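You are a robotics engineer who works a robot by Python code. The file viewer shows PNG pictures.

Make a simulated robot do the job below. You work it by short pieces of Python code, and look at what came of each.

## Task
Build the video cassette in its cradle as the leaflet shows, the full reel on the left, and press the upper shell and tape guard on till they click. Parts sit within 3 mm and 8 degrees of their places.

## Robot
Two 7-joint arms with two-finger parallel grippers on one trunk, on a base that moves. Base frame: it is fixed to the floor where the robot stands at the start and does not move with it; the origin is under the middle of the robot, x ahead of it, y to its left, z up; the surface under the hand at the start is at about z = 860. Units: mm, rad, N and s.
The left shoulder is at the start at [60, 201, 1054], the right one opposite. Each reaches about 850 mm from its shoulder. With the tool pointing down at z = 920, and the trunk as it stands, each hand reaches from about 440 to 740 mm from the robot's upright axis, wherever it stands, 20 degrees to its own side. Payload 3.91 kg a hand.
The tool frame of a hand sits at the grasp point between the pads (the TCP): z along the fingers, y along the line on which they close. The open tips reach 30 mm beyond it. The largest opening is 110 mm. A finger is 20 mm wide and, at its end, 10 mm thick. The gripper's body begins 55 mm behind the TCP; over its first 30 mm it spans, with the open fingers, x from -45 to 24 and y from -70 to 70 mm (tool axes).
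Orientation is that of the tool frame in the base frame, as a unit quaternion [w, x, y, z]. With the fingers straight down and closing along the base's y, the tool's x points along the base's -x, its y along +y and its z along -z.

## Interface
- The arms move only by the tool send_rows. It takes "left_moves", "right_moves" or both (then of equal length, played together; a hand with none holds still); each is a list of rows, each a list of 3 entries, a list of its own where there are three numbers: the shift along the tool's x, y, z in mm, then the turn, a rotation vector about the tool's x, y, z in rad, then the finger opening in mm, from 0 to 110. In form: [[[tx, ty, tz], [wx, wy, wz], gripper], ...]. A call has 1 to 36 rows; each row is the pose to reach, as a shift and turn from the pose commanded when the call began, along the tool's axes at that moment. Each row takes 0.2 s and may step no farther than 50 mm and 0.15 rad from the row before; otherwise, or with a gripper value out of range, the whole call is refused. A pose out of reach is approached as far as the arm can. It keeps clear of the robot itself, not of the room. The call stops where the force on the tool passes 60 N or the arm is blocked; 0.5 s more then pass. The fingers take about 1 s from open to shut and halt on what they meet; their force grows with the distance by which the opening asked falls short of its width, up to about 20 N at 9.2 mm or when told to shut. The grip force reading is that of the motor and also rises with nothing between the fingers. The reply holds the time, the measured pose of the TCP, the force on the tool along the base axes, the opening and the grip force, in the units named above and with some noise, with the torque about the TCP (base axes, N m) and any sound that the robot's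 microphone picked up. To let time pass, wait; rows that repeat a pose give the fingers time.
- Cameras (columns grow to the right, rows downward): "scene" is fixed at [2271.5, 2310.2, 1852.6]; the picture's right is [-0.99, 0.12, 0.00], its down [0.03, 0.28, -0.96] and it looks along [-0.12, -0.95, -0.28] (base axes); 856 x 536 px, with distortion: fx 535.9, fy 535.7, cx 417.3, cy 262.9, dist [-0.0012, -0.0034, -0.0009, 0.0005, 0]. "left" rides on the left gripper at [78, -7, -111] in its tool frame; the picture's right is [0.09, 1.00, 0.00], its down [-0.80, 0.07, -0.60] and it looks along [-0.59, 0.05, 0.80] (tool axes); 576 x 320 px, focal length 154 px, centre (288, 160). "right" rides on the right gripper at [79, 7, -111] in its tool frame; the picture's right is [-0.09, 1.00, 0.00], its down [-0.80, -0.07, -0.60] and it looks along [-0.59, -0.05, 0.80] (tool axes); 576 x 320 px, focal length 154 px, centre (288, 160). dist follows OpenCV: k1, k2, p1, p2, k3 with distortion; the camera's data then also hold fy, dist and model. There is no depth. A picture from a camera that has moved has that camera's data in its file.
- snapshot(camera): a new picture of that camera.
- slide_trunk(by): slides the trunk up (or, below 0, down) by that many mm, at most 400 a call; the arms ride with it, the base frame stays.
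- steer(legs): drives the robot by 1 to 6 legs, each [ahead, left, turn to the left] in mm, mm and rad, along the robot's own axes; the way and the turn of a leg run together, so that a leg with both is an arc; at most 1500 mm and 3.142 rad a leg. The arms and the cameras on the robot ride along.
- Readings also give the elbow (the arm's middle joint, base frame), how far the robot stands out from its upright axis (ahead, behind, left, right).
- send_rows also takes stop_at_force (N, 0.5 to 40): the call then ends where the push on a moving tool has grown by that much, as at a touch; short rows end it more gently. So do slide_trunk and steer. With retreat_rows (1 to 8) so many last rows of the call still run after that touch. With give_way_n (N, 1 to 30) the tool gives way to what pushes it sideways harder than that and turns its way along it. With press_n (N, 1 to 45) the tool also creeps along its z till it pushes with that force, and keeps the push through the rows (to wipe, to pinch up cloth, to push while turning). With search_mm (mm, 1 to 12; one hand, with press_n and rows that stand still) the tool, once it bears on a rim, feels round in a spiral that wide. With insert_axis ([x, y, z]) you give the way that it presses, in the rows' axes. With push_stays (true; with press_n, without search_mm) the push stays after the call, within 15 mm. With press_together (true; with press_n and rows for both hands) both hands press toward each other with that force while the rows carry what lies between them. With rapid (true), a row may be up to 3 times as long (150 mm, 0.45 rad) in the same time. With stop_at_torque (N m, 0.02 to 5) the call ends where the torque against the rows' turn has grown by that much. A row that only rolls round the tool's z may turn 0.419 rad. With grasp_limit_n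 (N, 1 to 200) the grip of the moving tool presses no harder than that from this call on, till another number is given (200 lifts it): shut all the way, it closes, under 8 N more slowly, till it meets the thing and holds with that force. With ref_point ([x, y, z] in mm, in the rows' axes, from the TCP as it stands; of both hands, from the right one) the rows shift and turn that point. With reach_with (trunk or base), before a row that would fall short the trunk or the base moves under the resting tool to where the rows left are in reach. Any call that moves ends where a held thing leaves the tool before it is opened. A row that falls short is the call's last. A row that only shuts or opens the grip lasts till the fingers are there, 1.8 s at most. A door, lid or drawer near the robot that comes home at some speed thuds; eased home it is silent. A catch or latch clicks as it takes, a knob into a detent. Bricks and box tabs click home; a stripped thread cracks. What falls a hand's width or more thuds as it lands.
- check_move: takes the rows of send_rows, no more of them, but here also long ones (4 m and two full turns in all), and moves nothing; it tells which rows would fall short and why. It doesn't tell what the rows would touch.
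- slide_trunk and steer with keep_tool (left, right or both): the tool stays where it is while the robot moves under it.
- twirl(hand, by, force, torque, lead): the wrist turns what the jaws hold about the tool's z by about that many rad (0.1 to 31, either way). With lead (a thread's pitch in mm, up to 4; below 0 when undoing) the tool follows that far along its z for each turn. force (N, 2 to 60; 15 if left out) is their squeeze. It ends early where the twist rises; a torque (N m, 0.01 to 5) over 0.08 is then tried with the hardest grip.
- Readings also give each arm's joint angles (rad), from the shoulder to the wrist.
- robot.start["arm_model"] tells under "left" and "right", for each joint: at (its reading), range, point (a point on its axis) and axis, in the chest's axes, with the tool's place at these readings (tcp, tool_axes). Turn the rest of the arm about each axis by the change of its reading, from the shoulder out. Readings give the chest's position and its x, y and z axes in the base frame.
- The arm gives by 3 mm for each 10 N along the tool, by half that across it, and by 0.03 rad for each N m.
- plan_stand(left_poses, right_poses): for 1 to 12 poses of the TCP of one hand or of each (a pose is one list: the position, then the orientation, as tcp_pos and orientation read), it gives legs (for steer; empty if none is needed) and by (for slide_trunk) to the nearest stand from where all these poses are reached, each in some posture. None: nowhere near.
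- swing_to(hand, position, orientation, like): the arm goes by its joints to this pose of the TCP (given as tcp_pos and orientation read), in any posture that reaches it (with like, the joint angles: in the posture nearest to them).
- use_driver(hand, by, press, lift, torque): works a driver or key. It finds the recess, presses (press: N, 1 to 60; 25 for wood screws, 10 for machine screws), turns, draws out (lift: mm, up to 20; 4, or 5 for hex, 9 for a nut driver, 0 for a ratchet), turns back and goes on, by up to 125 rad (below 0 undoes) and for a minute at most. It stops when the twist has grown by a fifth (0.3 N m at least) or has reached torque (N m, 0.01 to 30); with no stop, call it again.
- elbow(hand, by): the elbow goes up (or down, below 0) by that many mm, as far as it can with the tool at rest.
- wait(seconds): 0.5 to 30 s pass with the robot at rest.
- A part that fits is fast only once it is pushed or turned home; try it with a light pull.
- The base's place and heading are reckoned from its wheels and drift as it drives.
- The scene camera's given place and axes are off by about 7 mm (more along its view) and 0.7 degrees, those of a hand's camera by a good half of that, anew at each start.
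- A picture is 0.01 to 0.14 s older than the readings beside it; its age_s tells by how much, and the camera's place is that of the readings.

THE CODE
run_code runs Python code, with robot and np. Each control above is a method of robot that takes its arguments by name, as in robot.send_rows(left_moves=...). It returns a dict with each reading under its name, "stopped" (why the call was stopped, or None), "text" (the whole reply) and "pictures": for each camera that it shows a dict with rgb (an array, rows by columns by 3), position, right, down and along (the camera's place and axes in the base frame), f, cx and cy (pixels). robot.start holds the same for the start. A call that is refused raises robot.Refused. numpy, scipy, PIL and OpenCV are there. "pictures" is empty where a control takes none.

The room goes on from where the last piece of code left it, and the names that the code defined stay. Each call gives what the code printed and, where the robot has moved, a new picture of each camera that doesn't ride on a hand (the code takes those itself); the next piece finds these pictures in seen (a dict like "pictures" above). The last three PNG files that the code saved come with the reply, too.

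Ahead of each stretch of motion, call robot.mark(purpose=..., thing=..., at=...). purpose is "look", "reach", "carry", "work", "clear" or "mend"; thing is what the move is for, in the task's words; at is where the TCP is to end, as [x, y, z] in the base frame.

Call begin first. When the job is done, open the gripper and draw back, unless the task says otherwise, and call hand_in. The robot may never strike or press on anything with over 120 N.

Request:
begin()

```text
The code runs in /workdir/runs/start0.
t: 0.0
left_tcp_pos: [373.4, -61.3, 1169.6]
left_orientation: [0.0, 0.0, 1.0, 0.0]
left_contact_force: [0.0, 0.1, 0.0]
left_wrist_torque: [-0.04, -0.01, -0.03]
left_gripper_width: 110.1
left_gripper_force: 0.1
left_joint angles: [-0.855, 0.531, -0.005, 1.299, -0.225, 1.58, 0.88]
left_elbow: [171.8, 181.1, 1373.2]
right_tcp_pos: [289.1, -435.7, 1207.7]
right_orientation: [0.0, 0.0, 1.0, 0.0]
right_contact_force: [1.0, 0.4, 0.0]
right_wrist_torque: [-0.02, 0.01, 0.02]
right_gripper_width: 109.9
right_gripper_force: 0.1
right_joint angles: [0.546, -0.161, 0.117, 1.461, -0.3, 1.686, -0.487]
right_elbow: [16.0, -287.7, 1376.8]
trunk travel left (down, up): [-498.0, 92.0]
robot x, y, heading: [1.3, 1.1, 0.004]
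stands out: [425.0, 287.0, 298.0, 506.0]
chest position: [0.2, -1.1, 1053.8]
chest axes: [[1.0, 0.0, -0.0011], [0.0, 1.0, 0.001], [0.0011, -0.001, 1.0]]
at 0 s; pictures: scene
```

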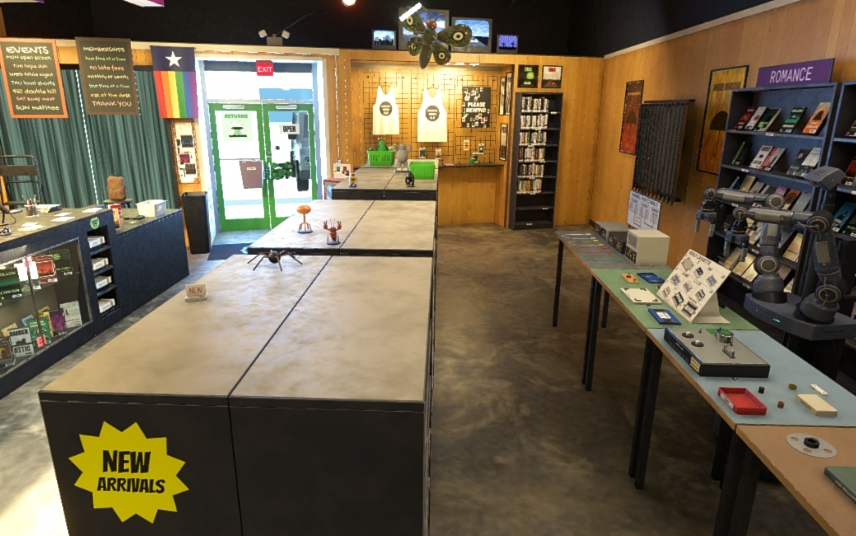

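```python
from PIL import Image
import cv2
print(robot.start.keys())
print(robot.start['arm_model'])
def save(p,name,scale=1):
    im=Image.fromarray(p['rgb'])
    if scale!=1: im=im.resize((int(im.width*scale),int(im.height*scale)),Image.LANCZOS)
    im.save(name)
L=robot.snapshot(camera='left'); R=robot.snapshot(camera='right'); S=robot.snapshot(camera='scene')
print(L['text'])
pl=L['pictures']['left'];pr=R['pictures']['right'];ps=S['pictures']['scene']
print({k:v for k,v in pl.items() if k!='rgb'})
save(pl,'l.png',2);save(pr,'r.png',2)
Image.fromarray(ps['rgb'][150:450,540:856]).resize((1264,1200),Image.LANCZOS).save('s.png')
```

```text
dict_keys(['stopped', 'text', 't', 'left_tcp_pos', 'left_orientation', 'left_contact_force', 'left_wrist_torque', 'left_gripper_width', 'left_gripper_force', 'left_joint angles', 'left_elbow', 'right_tcp_pos', 'right_orientation', 'right_contact_force', 'right_wrist_torque', 'right_gripper_width', 'right_gripper_force', 'right_joint angles', 'right_elbow', 'trunk travel left (down, up)', 'robot x, y, heading', 'stands out', 'chest position', 'chest axes', 'pictures', 'arm_model'])
{'left': {'at': [-0.85521, 0.53075, -0.00524, 1.2987, -0.2255, 1.57935, 0.87877], 'range': [[-2.25147, 2.25147], [-1.46608, 2.05949], [-2.56563, 2.56563], [0.03491, 2.6529], [-2.86234, 2.86234], [-2.00713, 2.00713], [-3.00197, 3.00197]], 'point': [[59.0, 147.1, -151.0], [58.9, 202.5, 0.1], [92.4, 196.2, 95.6], [170.8, 181.4, 318.3], [234.5, 104.5, 319.4], [369.8, -58.8, 321.5], [369.9, -58.9, 251.5]], 'axis': [[-0.001, 0.3438, 0.939], [0.755, 0.616, -0.2248], [-0.3311, 0.0622, -0.9416], [0.752, 0.6201, -0.2234], [-0.638, 0.77, -0.0103], [0.77, 0.638, 0.0002], [-0.0012, 0.0012, 1.0]], 'slides': [False, False, False, False, False, False, False], 'tcp': [370.1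, -59.1, 116.5], 'tool_axes': [[-1.0, 0.0, -0.0012], [0.0, 1.0, -0.0012], [0.0012, -0.0012, -1.0]]}, 'right': {'at': [0.54681, -0.16127, 0.11746, 1.46102, -0.30002, 1.68512, -0.4873], 'range': [[-2.25147, 2.25147], [-1.46608, 2.05949], [-2.56563, 2.56563], [0.03491, 2.6529], [-2.86234, 2.86234], [-2.00713, 2.00713], [-3.00197, 3.00197]], 'point': [[59.0, -145.3, -150.8], [58.9, -200.4, 0.5], [44.9, -226.6, 97.4], [12.2, -287.9, 323.6], [99.8, -334.4, 335.1], [286.0, -433.0, 359.6], [286.1, -433.1, 289.6]], 'axis': [[0.001, 0.342, -0.9397], [0.5197, 0.8027, 0.2927], [-0.1381, -0.2591, 0.9559], [0.4172, 0.8601, 0.2934], [0.8777, -0.4651, 0.1155], [0.4683, 0.8836, -0.0001], [0.0012, -0.0007, -1.0]], 'slides': [False, False, False, False, False, False, False], 'tcp': [286.2, -433.2, 154.6], 'tool_axes': [[-1.0, 0.0001, -0.0012], [0.0001, 1.0, -0.0007], [0.0012, -0.0007, -1.0]]}}
taken
{'position': array([ 293.9,  -67.9, 1281.1]), 'right': array([-8.89e-02,  9.96e-01,  5.00e-04]), 'down': array([0.8022, 0.0713, 0.5927]), 'along': array([ 0.5903,  0.0531, -0.8054]), 'f': 154.5, 'cx': 288.0, 'cy': 160.0, 'age_s': 0.101}
at 0 s; pictures: l.png, r.png, s.png
```

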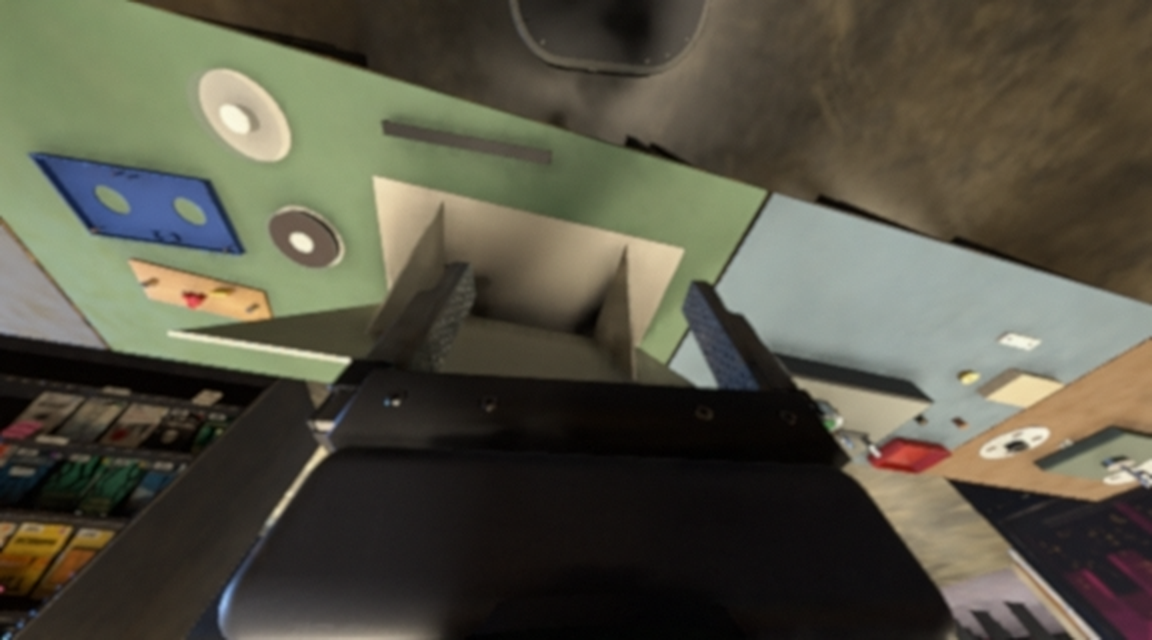

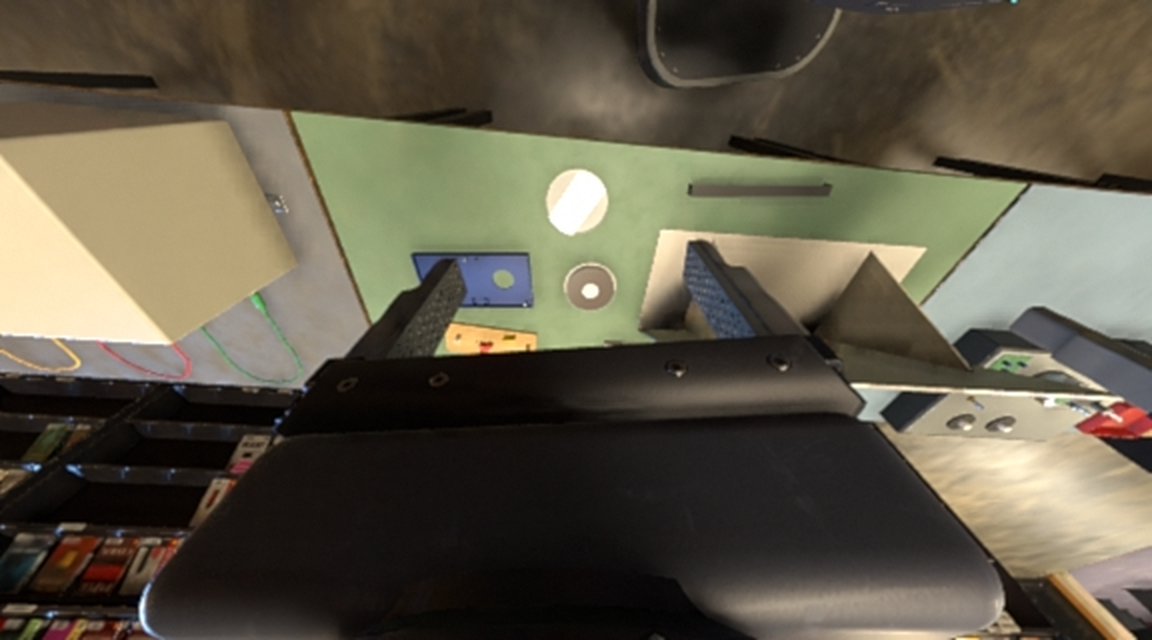

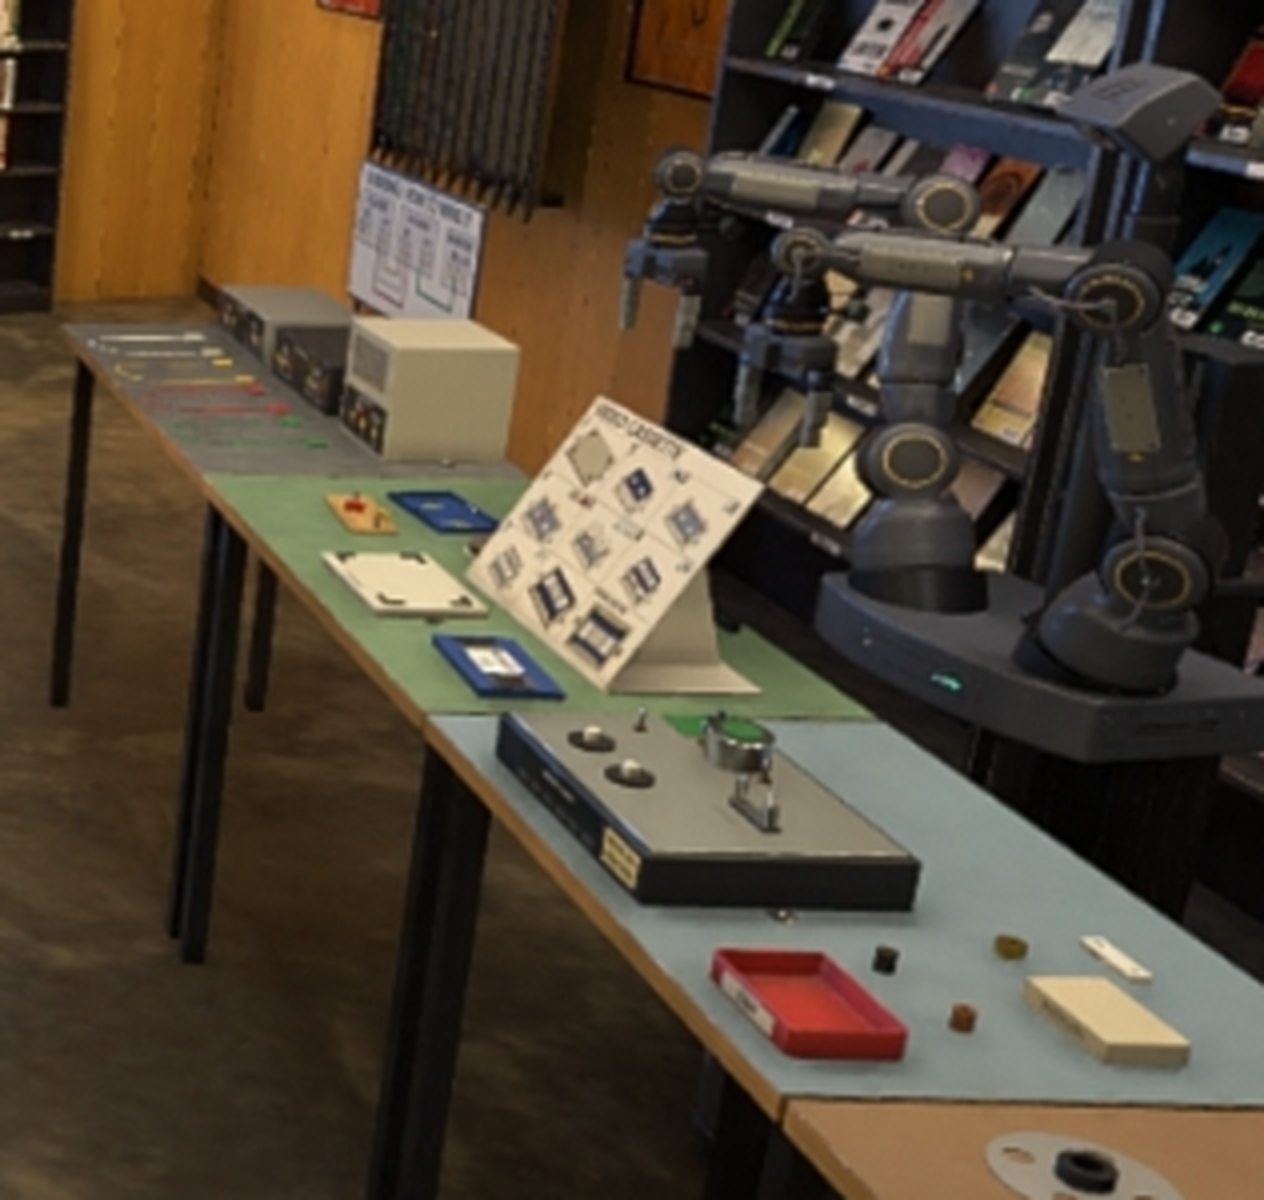

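```python
from scipy.spatial.transform import Rotation as Rot
print({k:v for k,v in ps.items() if k!='rgb'})
def proj(p,P):
    P=np.asarray(P,float); d=P-p['position']
    x=d@p['right'];y=d@p['down'];z=d@p['along']
    z=np.where(z>1e-3,z,np.nan)
    x=x/z;y=y/z
    if 'dist' in p and p['dist'] is not None:
        k1,k2,p1,p2,k3=p['dist'];r2=x*x+y*y;k=1+k1*r2+k2*r2*r2+k3*r2**3
        x,y=x*k+2*p1*x*y+p2*(r2+2*x*x), y*k+p1*(r2+2*y*y)+2*p2*x*y
    return np.stack([p['cx']+p['f']*x,p['cy']+p.get('fy',p['f'])*y],-1)
def ray(p,u,v):
    d=p['along']+(u-p['cx'])/p['f']*p['right']+(v-p['cy'])/p.get('fy',p['f'])*p['down']
    return d/np.linalg.norm(d)
def hit(p,u,v,z):
    d=ray(p,u,v);return p['position']+d*(z-p['position'][2])/d[2]
def ortho(p,x0,x1,y0,y1,z,s=1.0,grid=100):
    # picture: up = +x, left = +y
    H=int((x1-x0)*s);W=int((y1-y0)*s)
    X=x1-(np.arange(H)+.5)/s;Y=y1-(np.arange(W)+.5)/s
    P=np.stack(np.broadcast_arrays(X[:,None],Y[None,:],z),-1)
    uv=np.nan_to_num(proj(p,P),nan=-100).astype(np.float32)
    im=cv2.remap(p['rgb'],uv[...,0],uv[...,1],cv2.INTER_CUBIC)
    if grid:
        for x in range(int(np.ceil(x0/grid)*grid),int(x1),grid):
            r=int((x1-x)*s);cv2.line(im,(0,r),(W,r),(255,255,0),1);cv2.putText(im,str(x),(2,r-2),0,0.4,(255,0,0),1)
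        for y in range(int(np.ceil(y0/grid)*grid),int(y1),grid):
            c=int((y1-y)*s);cv2.line(im,(c,0),(c,H),(255,255,0),1);cv2.putText(im,str(y),(c+2,12),0,0.4,(255,0,0),1)
    return im
for n,p in (('l',pl),('r',pr),('s',ps)):
    Image.fromarray(ortho(p,0,1100,-1000,400,860,0.9)).save('o'+n+'.png')
```

```text
{'position': array([2271.5, 2310.2, 1852.6]), 'right': array([-0.9926,  0.1213,  0.    ]), 'down': array([ 0.0338,  0.2768, -0.9603]), 'along': array([-0.1165, -0.9533, -0.2788]), 'f': 535.9, 'cx': 417.3, 'cy': 262.9, 'fy': 535.7, 'dist': array([-0.0012, -0.0034, -0.0009,  0.0005,  0.    ]), 'model': 'radial', 'age_s': 0.088}
at 0 s; pictures: ol.png, or.png, os.png
```

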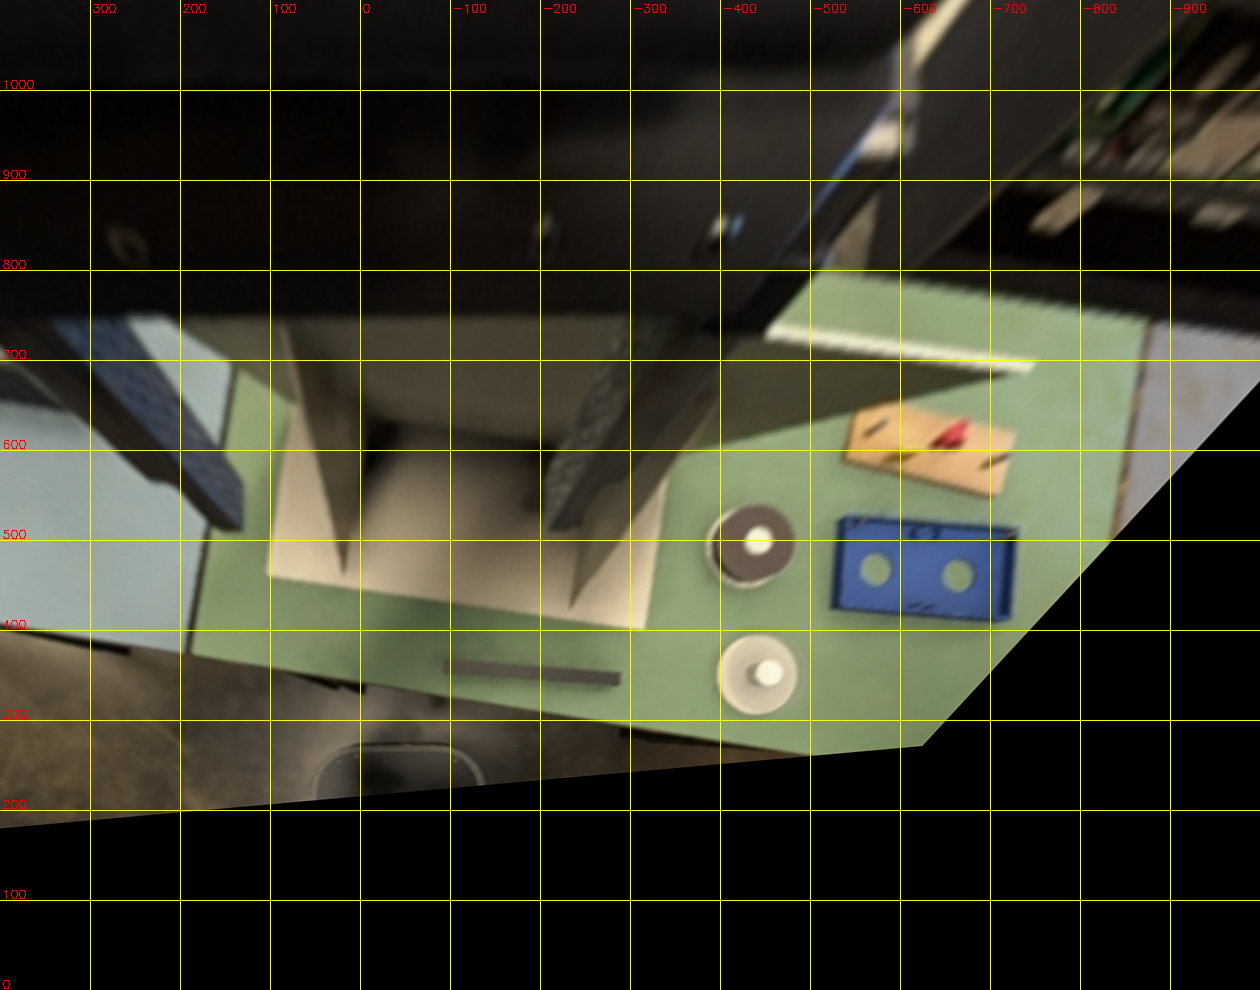

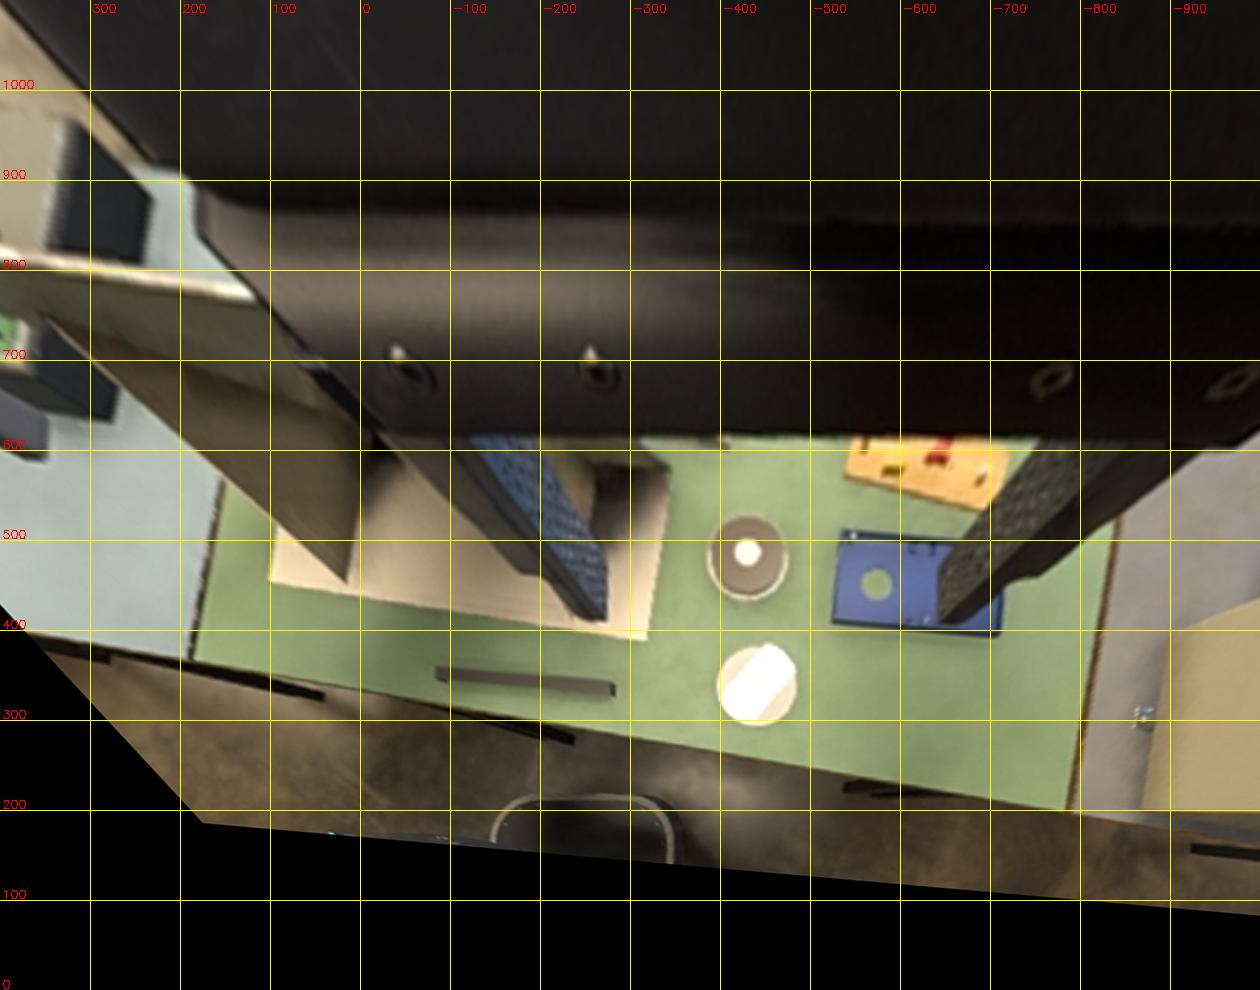

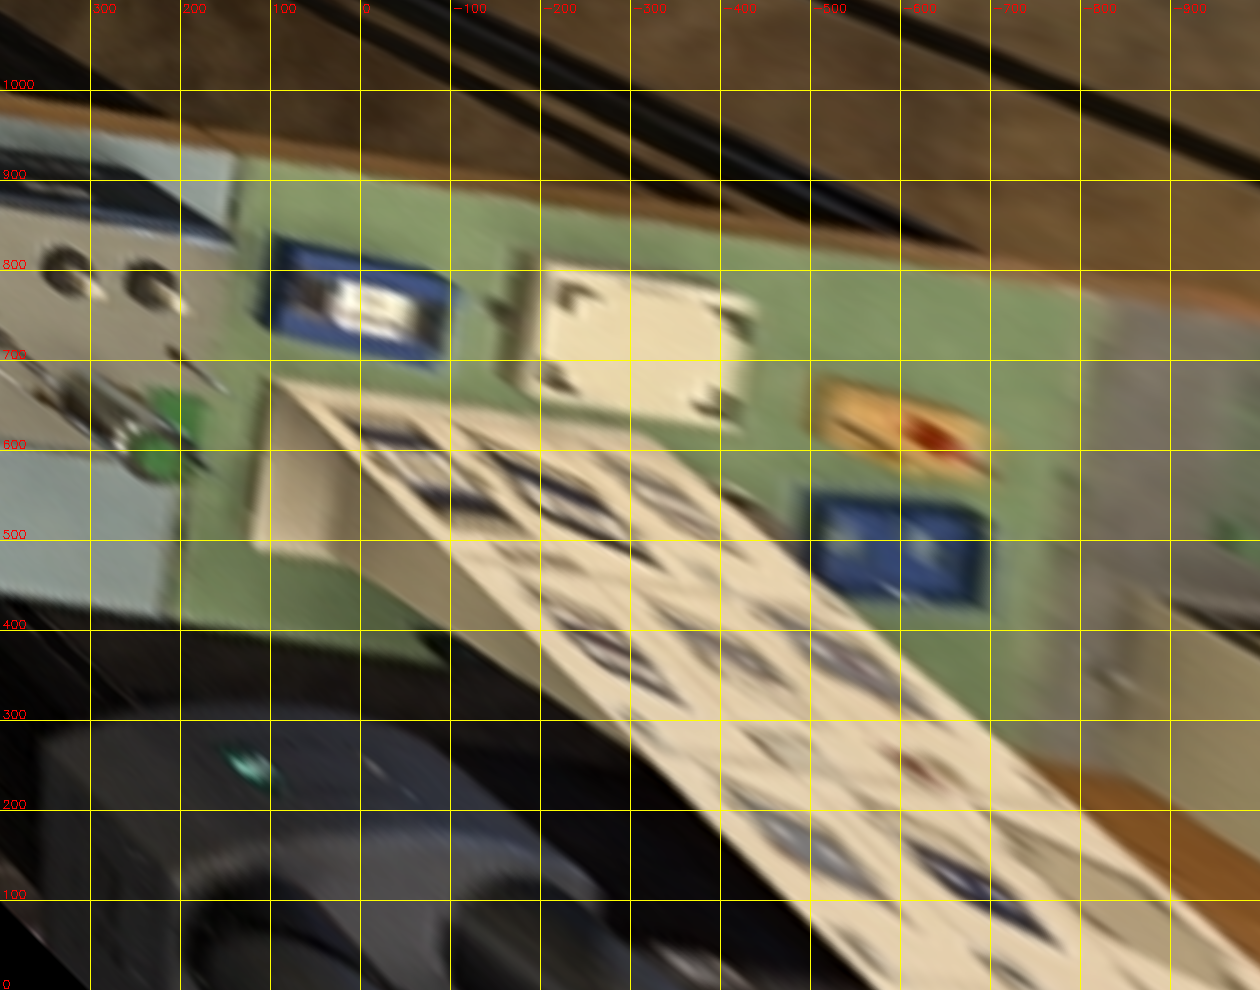

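```python
def tri(obs):
    A=np.zeros((3,3));b=np.zeros(3)
    for p,u,v in obs:
        d=ray(p,u,v);M=np.eye(3)-np.outer(d,d);A+=M;b+=M@p['position']
    X=np.linalg.solve(A,b)
    return X,[np.round(proj(p,X)-[u,v],1) for p,u,v in obs]
def sc(u,v): return (ps,u/4+540,v/4+150)
print(tri([sc(598,396),(pl,84,166.5)]))
print(tri([sc(766,484),(pr,560,198.5)]))
print(tri([sc(760,690),(pr,463,124),(pl,342,124.5)]))
print(tri([(pr,330,115),(pl,187,88.5)]))
print(tri([(pr,463,124),(pl,342,124.5)]))
print('hub',tri([(pr,295,145.5),(pl,151,121.5)]))
def avg(cam,n=6):
    ims=[robot.snapshot(camera=cam)['pictures'][cam] for i in range(n)]
    p=dict(ims[-1]);p['rgb']=np.clip(np.mean([i['rgb'].astype(float) for i in ims],0)+.5,0,255).astype(np.uint8)
    for k in ('position','right','down','along'): p[k]=np.mean([i[k] for i in ims],0)
    return p
psa=avg('scene',8)
src=np.float32([[598,396],[766,484],[607,690],[466,574]])/4+np.float32([540,150])-.5
M=cv2.getPerspectiveTransform(np.float32([[20,20],[1020,20],[1020,820],[20,820]]),src)
Image.fromarray(cv2.warpPerspective(psa['rgb'],M,(1040,840),flags=cv2.INTER_LANCZOS4|cv2.WARP_INVERSE_MAP)).save('leaf.png')
Image.fromarray(psa['rgb']).resize((1712,1072),Image.LANCZOS).save('s.png')
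```

```text
(array([ 448.45757195, -330.27073616, 1112.18920113]), [array([-0.3, -1.1]), array([ 4.7, -2.8])])
(array([ 507.67150962,   95.07684111, 1112.75145302]), [array([ 0.6, -0.3]), array([-2. ,  0.4])])
(array([466.08624703, 104.8777204 , 852.49333225]), [array([ 2.5, -0.1]), array([-2.9,  2. ]), array([-1. ,  0.4])])
(array([ 398.34602682, -316.21390426,  852.95421457]), [array([-0.3,  1.8]), array([ 0.1, -2.2])])
(array([460.15749613, 105.67666936, 856.77231582]), [array([-0.4,  0.8]), array([ 0.3, -0.9])])
hub (array([ 489.74755832, -430.58155823,  869.28252644]), [array([-0.1,  1.8]), array([ 0.3, -2.2])])
at 0 s; pictures: leaf.png, s.png
```

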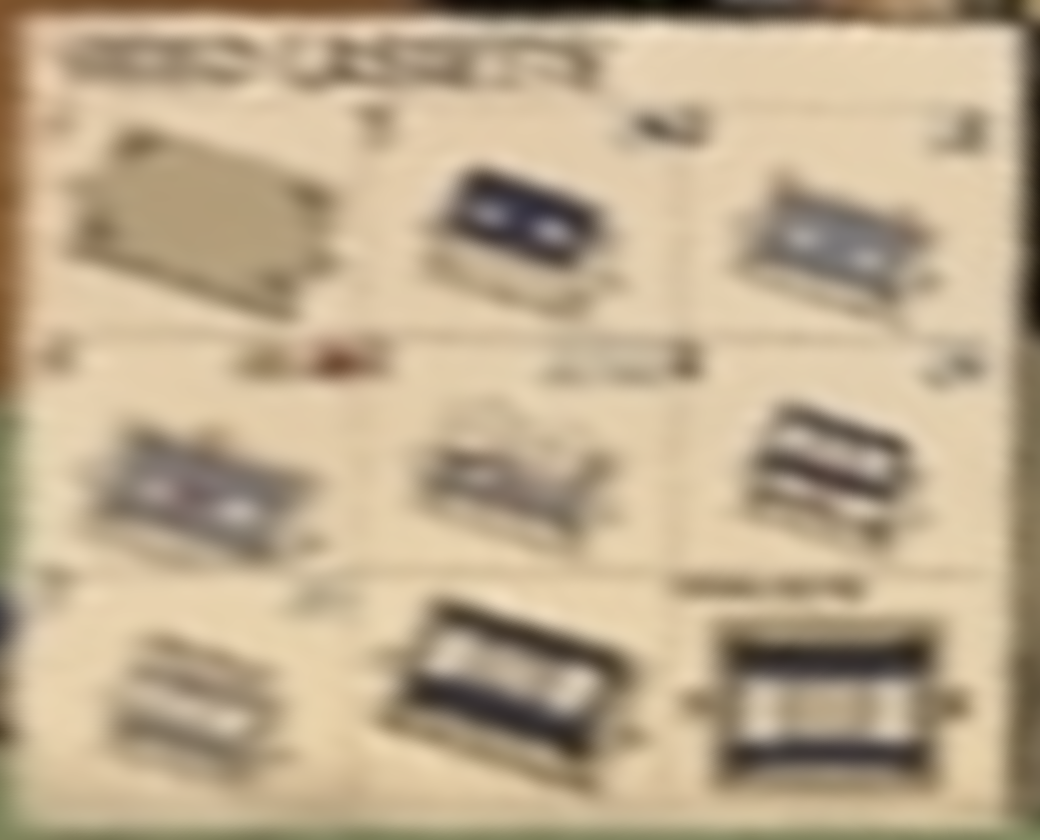

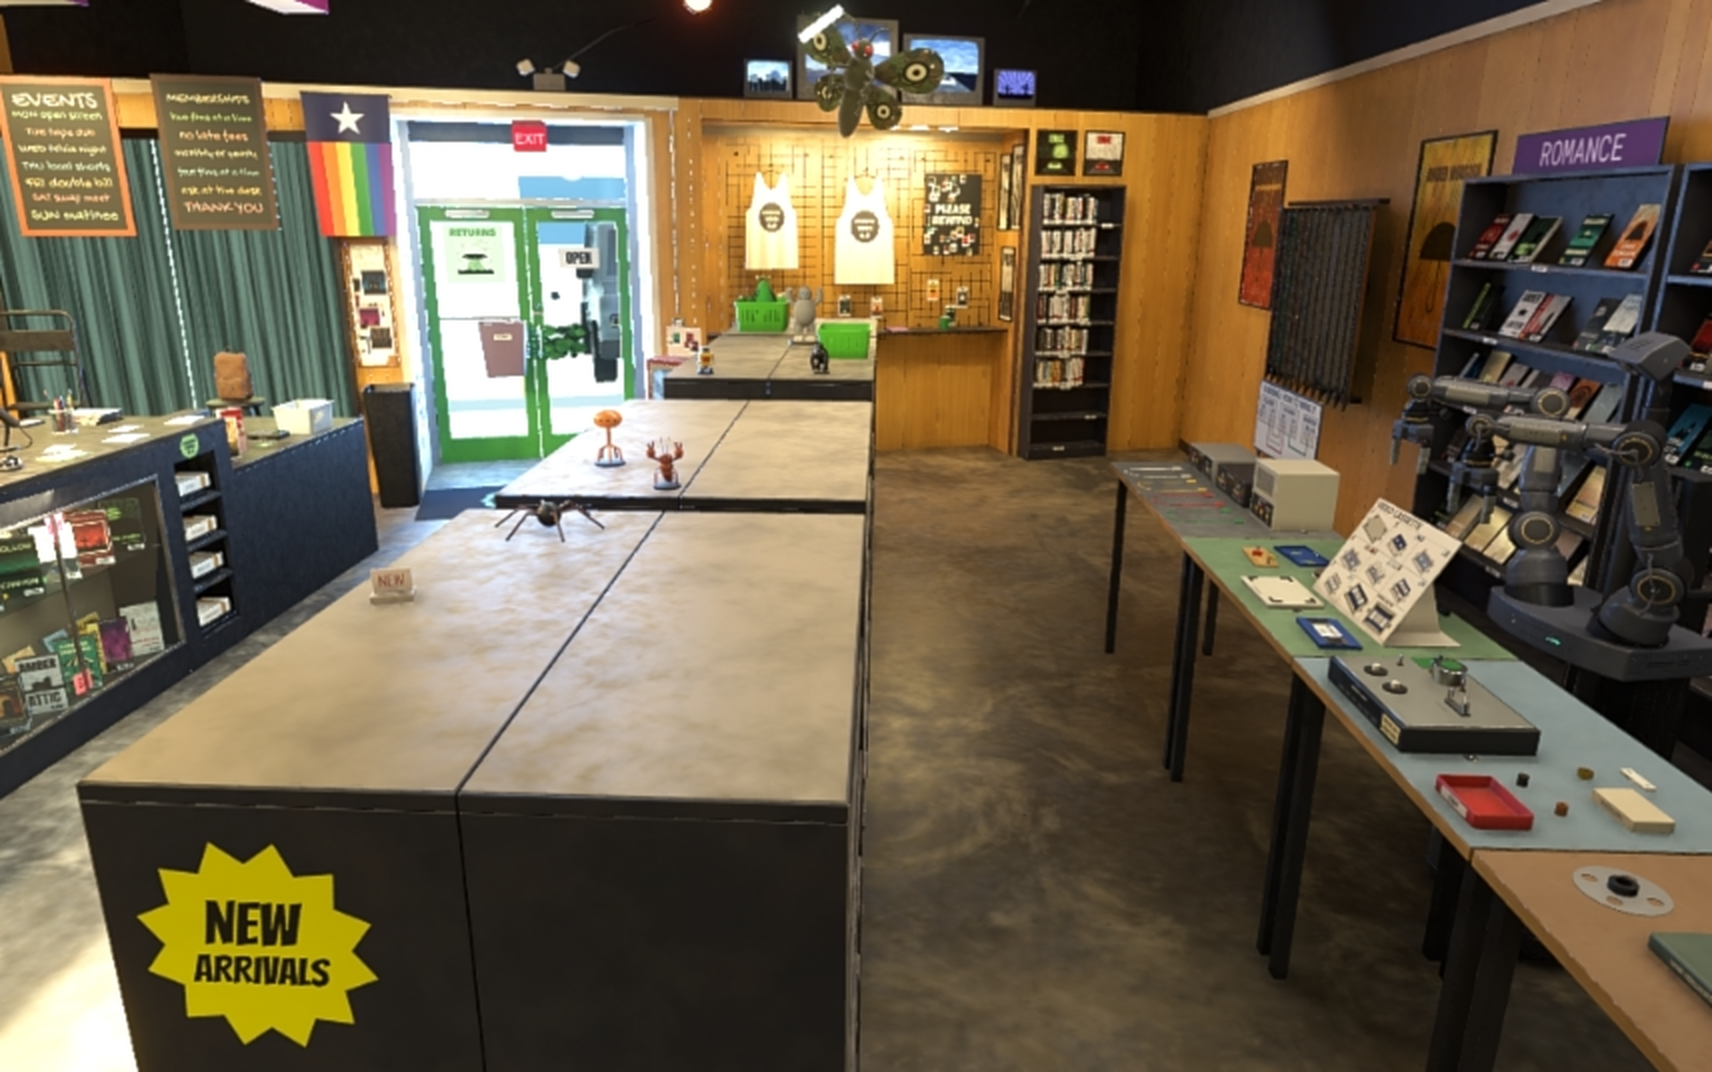

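```python
print('chest led',tri([sc(945,682),(pr,506.5,1)]))
from scipy.optimize import least_squares
def q2R(q): return Rot.from_quat([q[1],q[2],q[3],q[0]]).as_matrix()
def R2q(Rm):
    q=Rot.from_matrix(Rm).as_quat();return [float(q[3]),float(q[0]),float(q[1]),float(q[2])]
R0=np.diag([-1.,1,-1])
def Rz(a): return Rot.from_euler('z',a,degrees=True).as_matrix()
def RT(yaw,ty=0,tx=0): return Rz(yaw)@R0@Rot.from_euler('yx',[ty,tx],degrees=True).as_matrix()
AM=robot.start['arm_model']
def fk(hand,q):
    m=AM[hand];Rm=np.eye(3);t=np.zeros(3);pts=[]
    for i in range(7):
        a=np.array(m['axis'][i]);a=a/np.linalg.norm(a);p=np.array(m['point'][i])
        pts.append(Rm@p+t)
        Ri=Rot.from_rotvec(a*(q[i]-m['at'][i])).as_matrix()
        t=Rm@(p-Ri@p)+t;Rm=Rm@Ri
    return Rm@np.array(m['tcp'])+t,Rm@np.array(m['tool_axes']).T,np.array(pts)
cmd={h:[np.array(robot.start[h+'_tcp_pos'],float),q2R(robot.start[h+'_orientation']),110.] for h in('left','right')}
def row(h,P,Rm,g):
    p0,R_,_=cmd[h]
    return [(R_.T@(np.array(P)-p0)).tolist(),Rot.from_matrix(R_.T@Rm).as_rotvec().tolist(),float(g)]
for h,P,y in [('right',(690,-330,890),80),('right',(345,-183,890),87),('right',(345,-183,890),-93),('right',(345,50,890),87),('left',(345,-183,890),-93),('left',(345,50,890),-93),('right',(595,-690,890),0),('left',(740,-15,890),-100),('right',(340,-190,890),0)]:
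    r=robot.check_move(**{h+'_moves':[row(h,P,RT(y),110)]});print(h,P,y,r['text'],'\n')
```

```text
chest led (array([179.092104  ,  53.90199386, 831.58275485]), [array([ 1.5, -0.8]), array([-5.6,  4.2])])
right (690, -330, 890) 80 every row is in reach 

right (345, -183, 890) 87 every row is in reach 

right (345, -183, 890) -93 every row is in reach 

right (345, 50, 890) 87 right hand would fall short: row 1 (row 1: the arm would meet the other arm; short by 240.0 mm and 0.628 rad; the last pose is in reach with the trunk moved by -100.0 mm; with reach_with the robot looks for a place from which the rows are in reach) 

left (345, -183, 890) -93 every row is in reach 

left (345, 50, 890) -93 every row is in reach 

right (595, -690, 890) 0 right hand would fall short: row 1 (row 1: joint 4 at its end (1 is at the shoulder); short by 102.0 mm and 0.0 rad; no clear posture reaches the last pose from here; it does with the base 200.0 mm ahead and 0.0 to the left; with reach_with the robot looks for a place from which the rows are in reach) 

left (740, -15, 890) -100 left hand would fall short: row 1 (row 1: joint 4 at its end (1 is at the shoulder); short by 94.0 mm and 0.349 rad; no clear posture reaches the last pose from here; it does with the base 200.0 mm ahead and 0.0 to the left; with reach_with the robot looks for a place from which the rows are in reach) 

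right (340, -190, 890) 0 every row is in reach
at 0 s; pictures: scene
```

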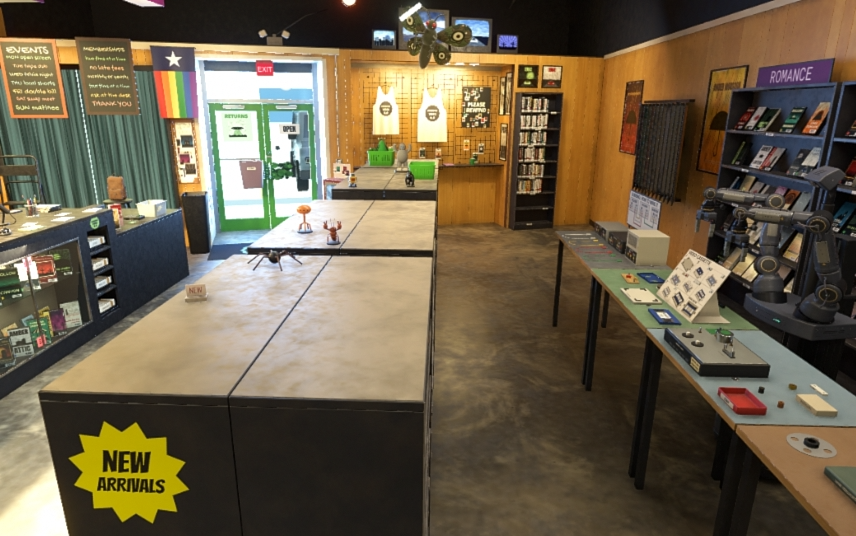

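```python
def pose(P,y,ty=0,tx=0): return [float(x) for x in P]+R2q(RT(y,ty,tx))
rp=[pose((705,-240,890),80),pose((675,-420,890),80),pose((740,-330,890),80),pose((595,-690,890),80),pose((458,-618,885),85),pose((340,-440,885),0),pose((485,-430,885),0),pose((345,-183,885),87),pose((690,-330,1000),80)]
print(robot.plan_stand(right_poses=rp)['text'])
print(robot.plan_stand(right_poses=rp+[pose((740,-15,885),80)])['text'])
print(robot.plan_stand(right_poses=rp,left_poses=[pose((740,-15,885),-100),pose((690,-330,900),-100)])['text'])
```

```text
legs: [[225.0, -150.0, 0.0], [0.0, 0.0, 0.524]]
by: -200.0
legs: [[225.0, -150.0, 0.0], [0.0, 0.0, 0.524]]
by: -200.0
legs: None
by: None
at 0 s; pictures: scene
```

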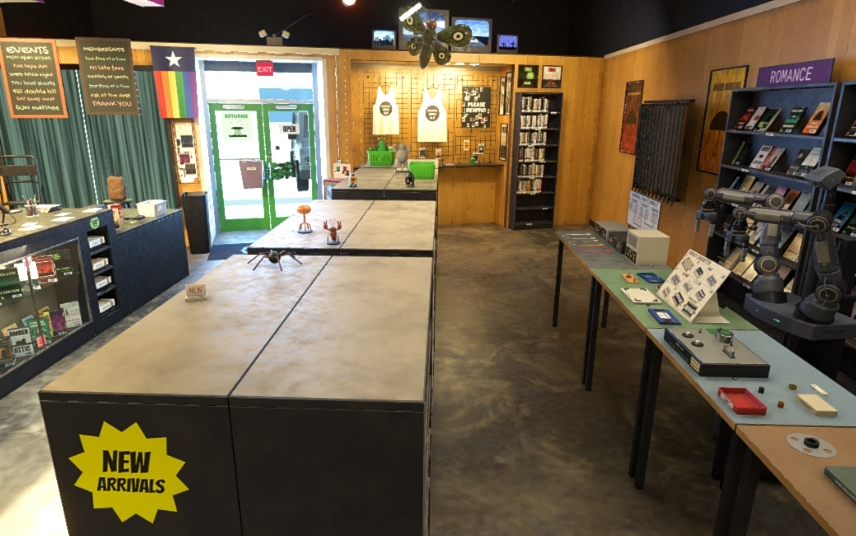

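```python
def crop(p,u0,u1,v0,v1,s,pts=[],gam=1.0,lines=[]):
    a=p['rgb'][v0:v1,u0:u1]
    if gam!=1: a=(255*(a/255.)**gam).astype(np.uint8)
    im=np.array(Image.fromarray(a).resize((int((u1-u0)*s),int((v1-v0)*s)),Image.LANCZOS))
    for P in pts:
        u,v=proj(p,P)
        if np.isfinite(u): cv2.circle(im,(int((u-u0)*s),int((v-v0)*s)),3,(255,0,0),-1)
    for Ln in lines:
        uv=proj(p,np.array(Ln))
        if np.all(np.isfinite(uv)): cv2.polylines(im,[(((uv-[u0,v0])*s)*16).astype(np.int32)],False,(255,0,255),1,cv2.LINE_AA,4)
    return im
ch=np.array(robot.start['chest position'])
pts=[]
for h in('left','right'):
    t,_,P=fk(h,AM[h]['at']);pts+=list(P+ch)+[t+ch]
Image.fromarray(crop(psa,680,856,160,420,5,pts,0.6)).save('s.png')
for z in (860,880):
    print(z,[hit(*sc(u,v),z).round() for u,v in [(820,575),(850,600),(930,645),(1000,675),(1090,700),(1264,700)]])
print([hit(*sc(u,v),790).round() for u,v in [(815,650),(850,680),(1000,745),(1090,760),(1264,755)]])
Image.fromarray(crop(pr,280,576,0,110,4,[],0.6)).save('r.png')
```

```text
860 [array([ 128., -254.,  860.]), array([ 159., -157.,  860.]), array([177.,   7., 860.]), array([167., 110., 860.]), array([123., 194., 860.]), array([-82., 219., 860.])]
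880 [array([ 171., -203.,  880.]), array([ 201., -107.,  880.]), array([219.,  54., 880.]), array([210., 154., 880.]), array([166., 237., 880.]), array([-35., 261., 880.])]
[array([ 197., -157.,  790.]), array([226., -54., 790.]), array([194., 158., 790.]), array([122., 211., 790.]), array([-96., 223., 790.])]
at 0 s; pictures: s.png, r.png
```

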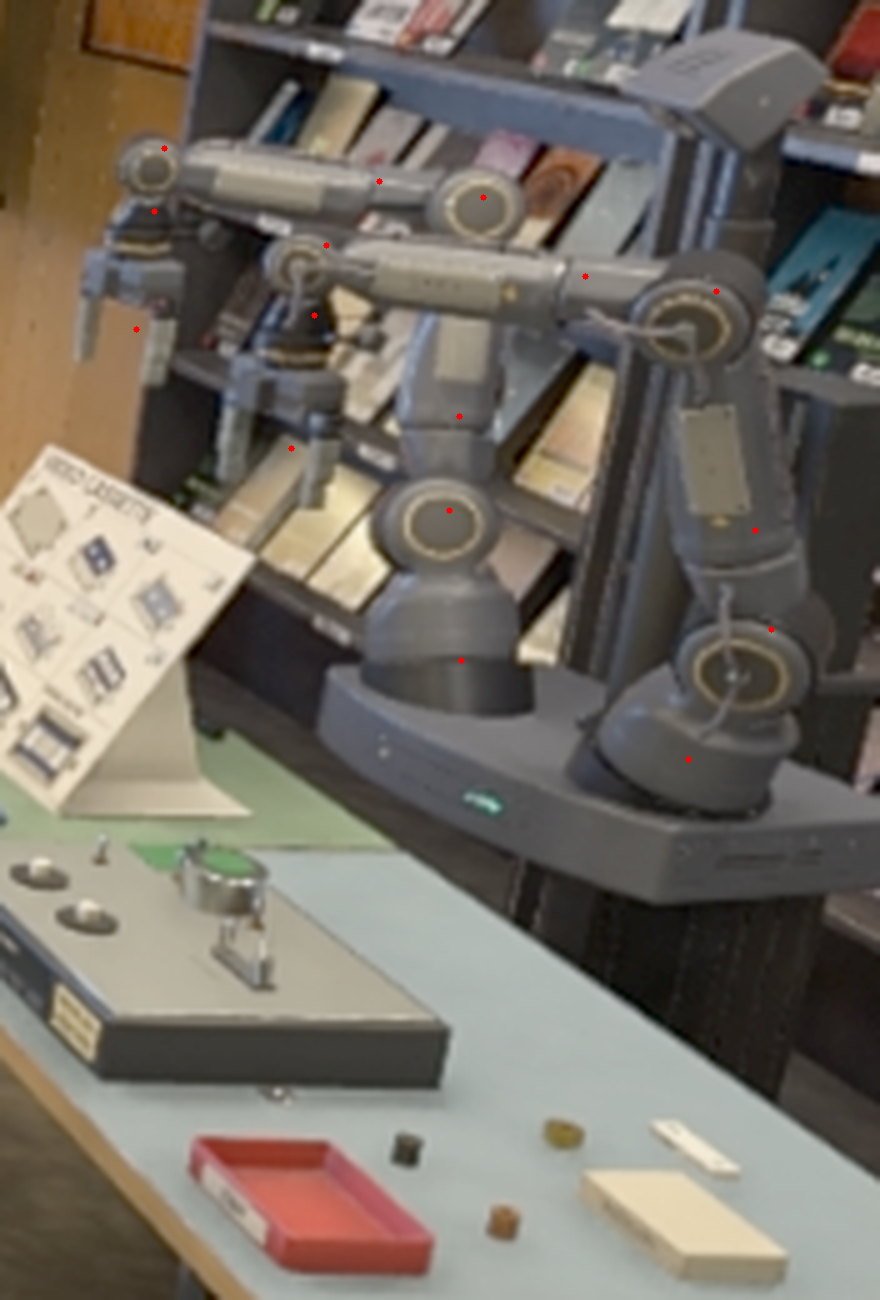

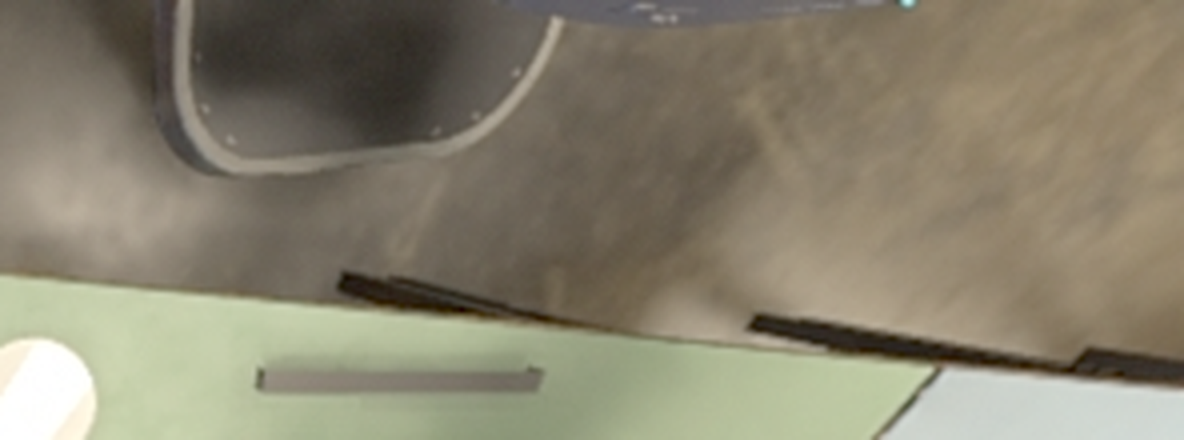

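```python
for h,P,y in [('right',(282,-196,885),0),('right',(282,-196,885),90),('right',(282,-196,885),45),('right',(282,-196,960),90),('right',(282,-250,885),90),('right',(282,-150,885),90),('left',(244,-58,885),-90),('left',(244,-58,885),90),('left',(280,-58,885),-90),('left',(320,-58,885),-90)]:
    r=robot.check_move(**{h+'_moves':[row(h,P,RT(y),60)]});print(h,P,y,r['text'],'\n')
print([hit(pr,u/2,v/2,0).round() for u,v in [(490,118),(735,143),(937,163)]])
print(r.keys())
```

```text
right (282, -196, 885) 0 every row is in reach 

right (282, -196, 885) 90 every row is in reach 

right (282, -196, 885) 45 every row is in reach 

right (282, -196, 960) 90 every row is in reach 

right (282, -250, 885) 90 every row is in reach 

right (282, -150, 885) 90 every row is in reach 

left (244, -58, 885) -90 left hand would fall short: row 1 (row 1: the arm would meet the robot's body; short by 18.0 mm and 0.087 rad; the last pose is in reach with the trunk moved by -50.0 mm; with reach_with the robot looks for a place from which the rows are in reach) 

left (244, -58, 885) 90 left hand would fall short: row 1 (row 1: the arm would meet the robot's body; short by 18.0 mm and 0.087 rad; the last pose is in reach with the trunk moved by -50.0 mm; with reach_with the robot looks for a place from which the rows are in reach) 

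left (280, -58, 885) -90 every row is in reach 

left (320, -58, 885) -90 every row is in reach 

[array([ 259., -743.,    0.]), array([415., 147.,   0.]), array([552., 937.,   0.])]
dict_keys(['stopped', 'text', 'every row is in reach', 'pictures'])
at 0 s; pictures: scene
```

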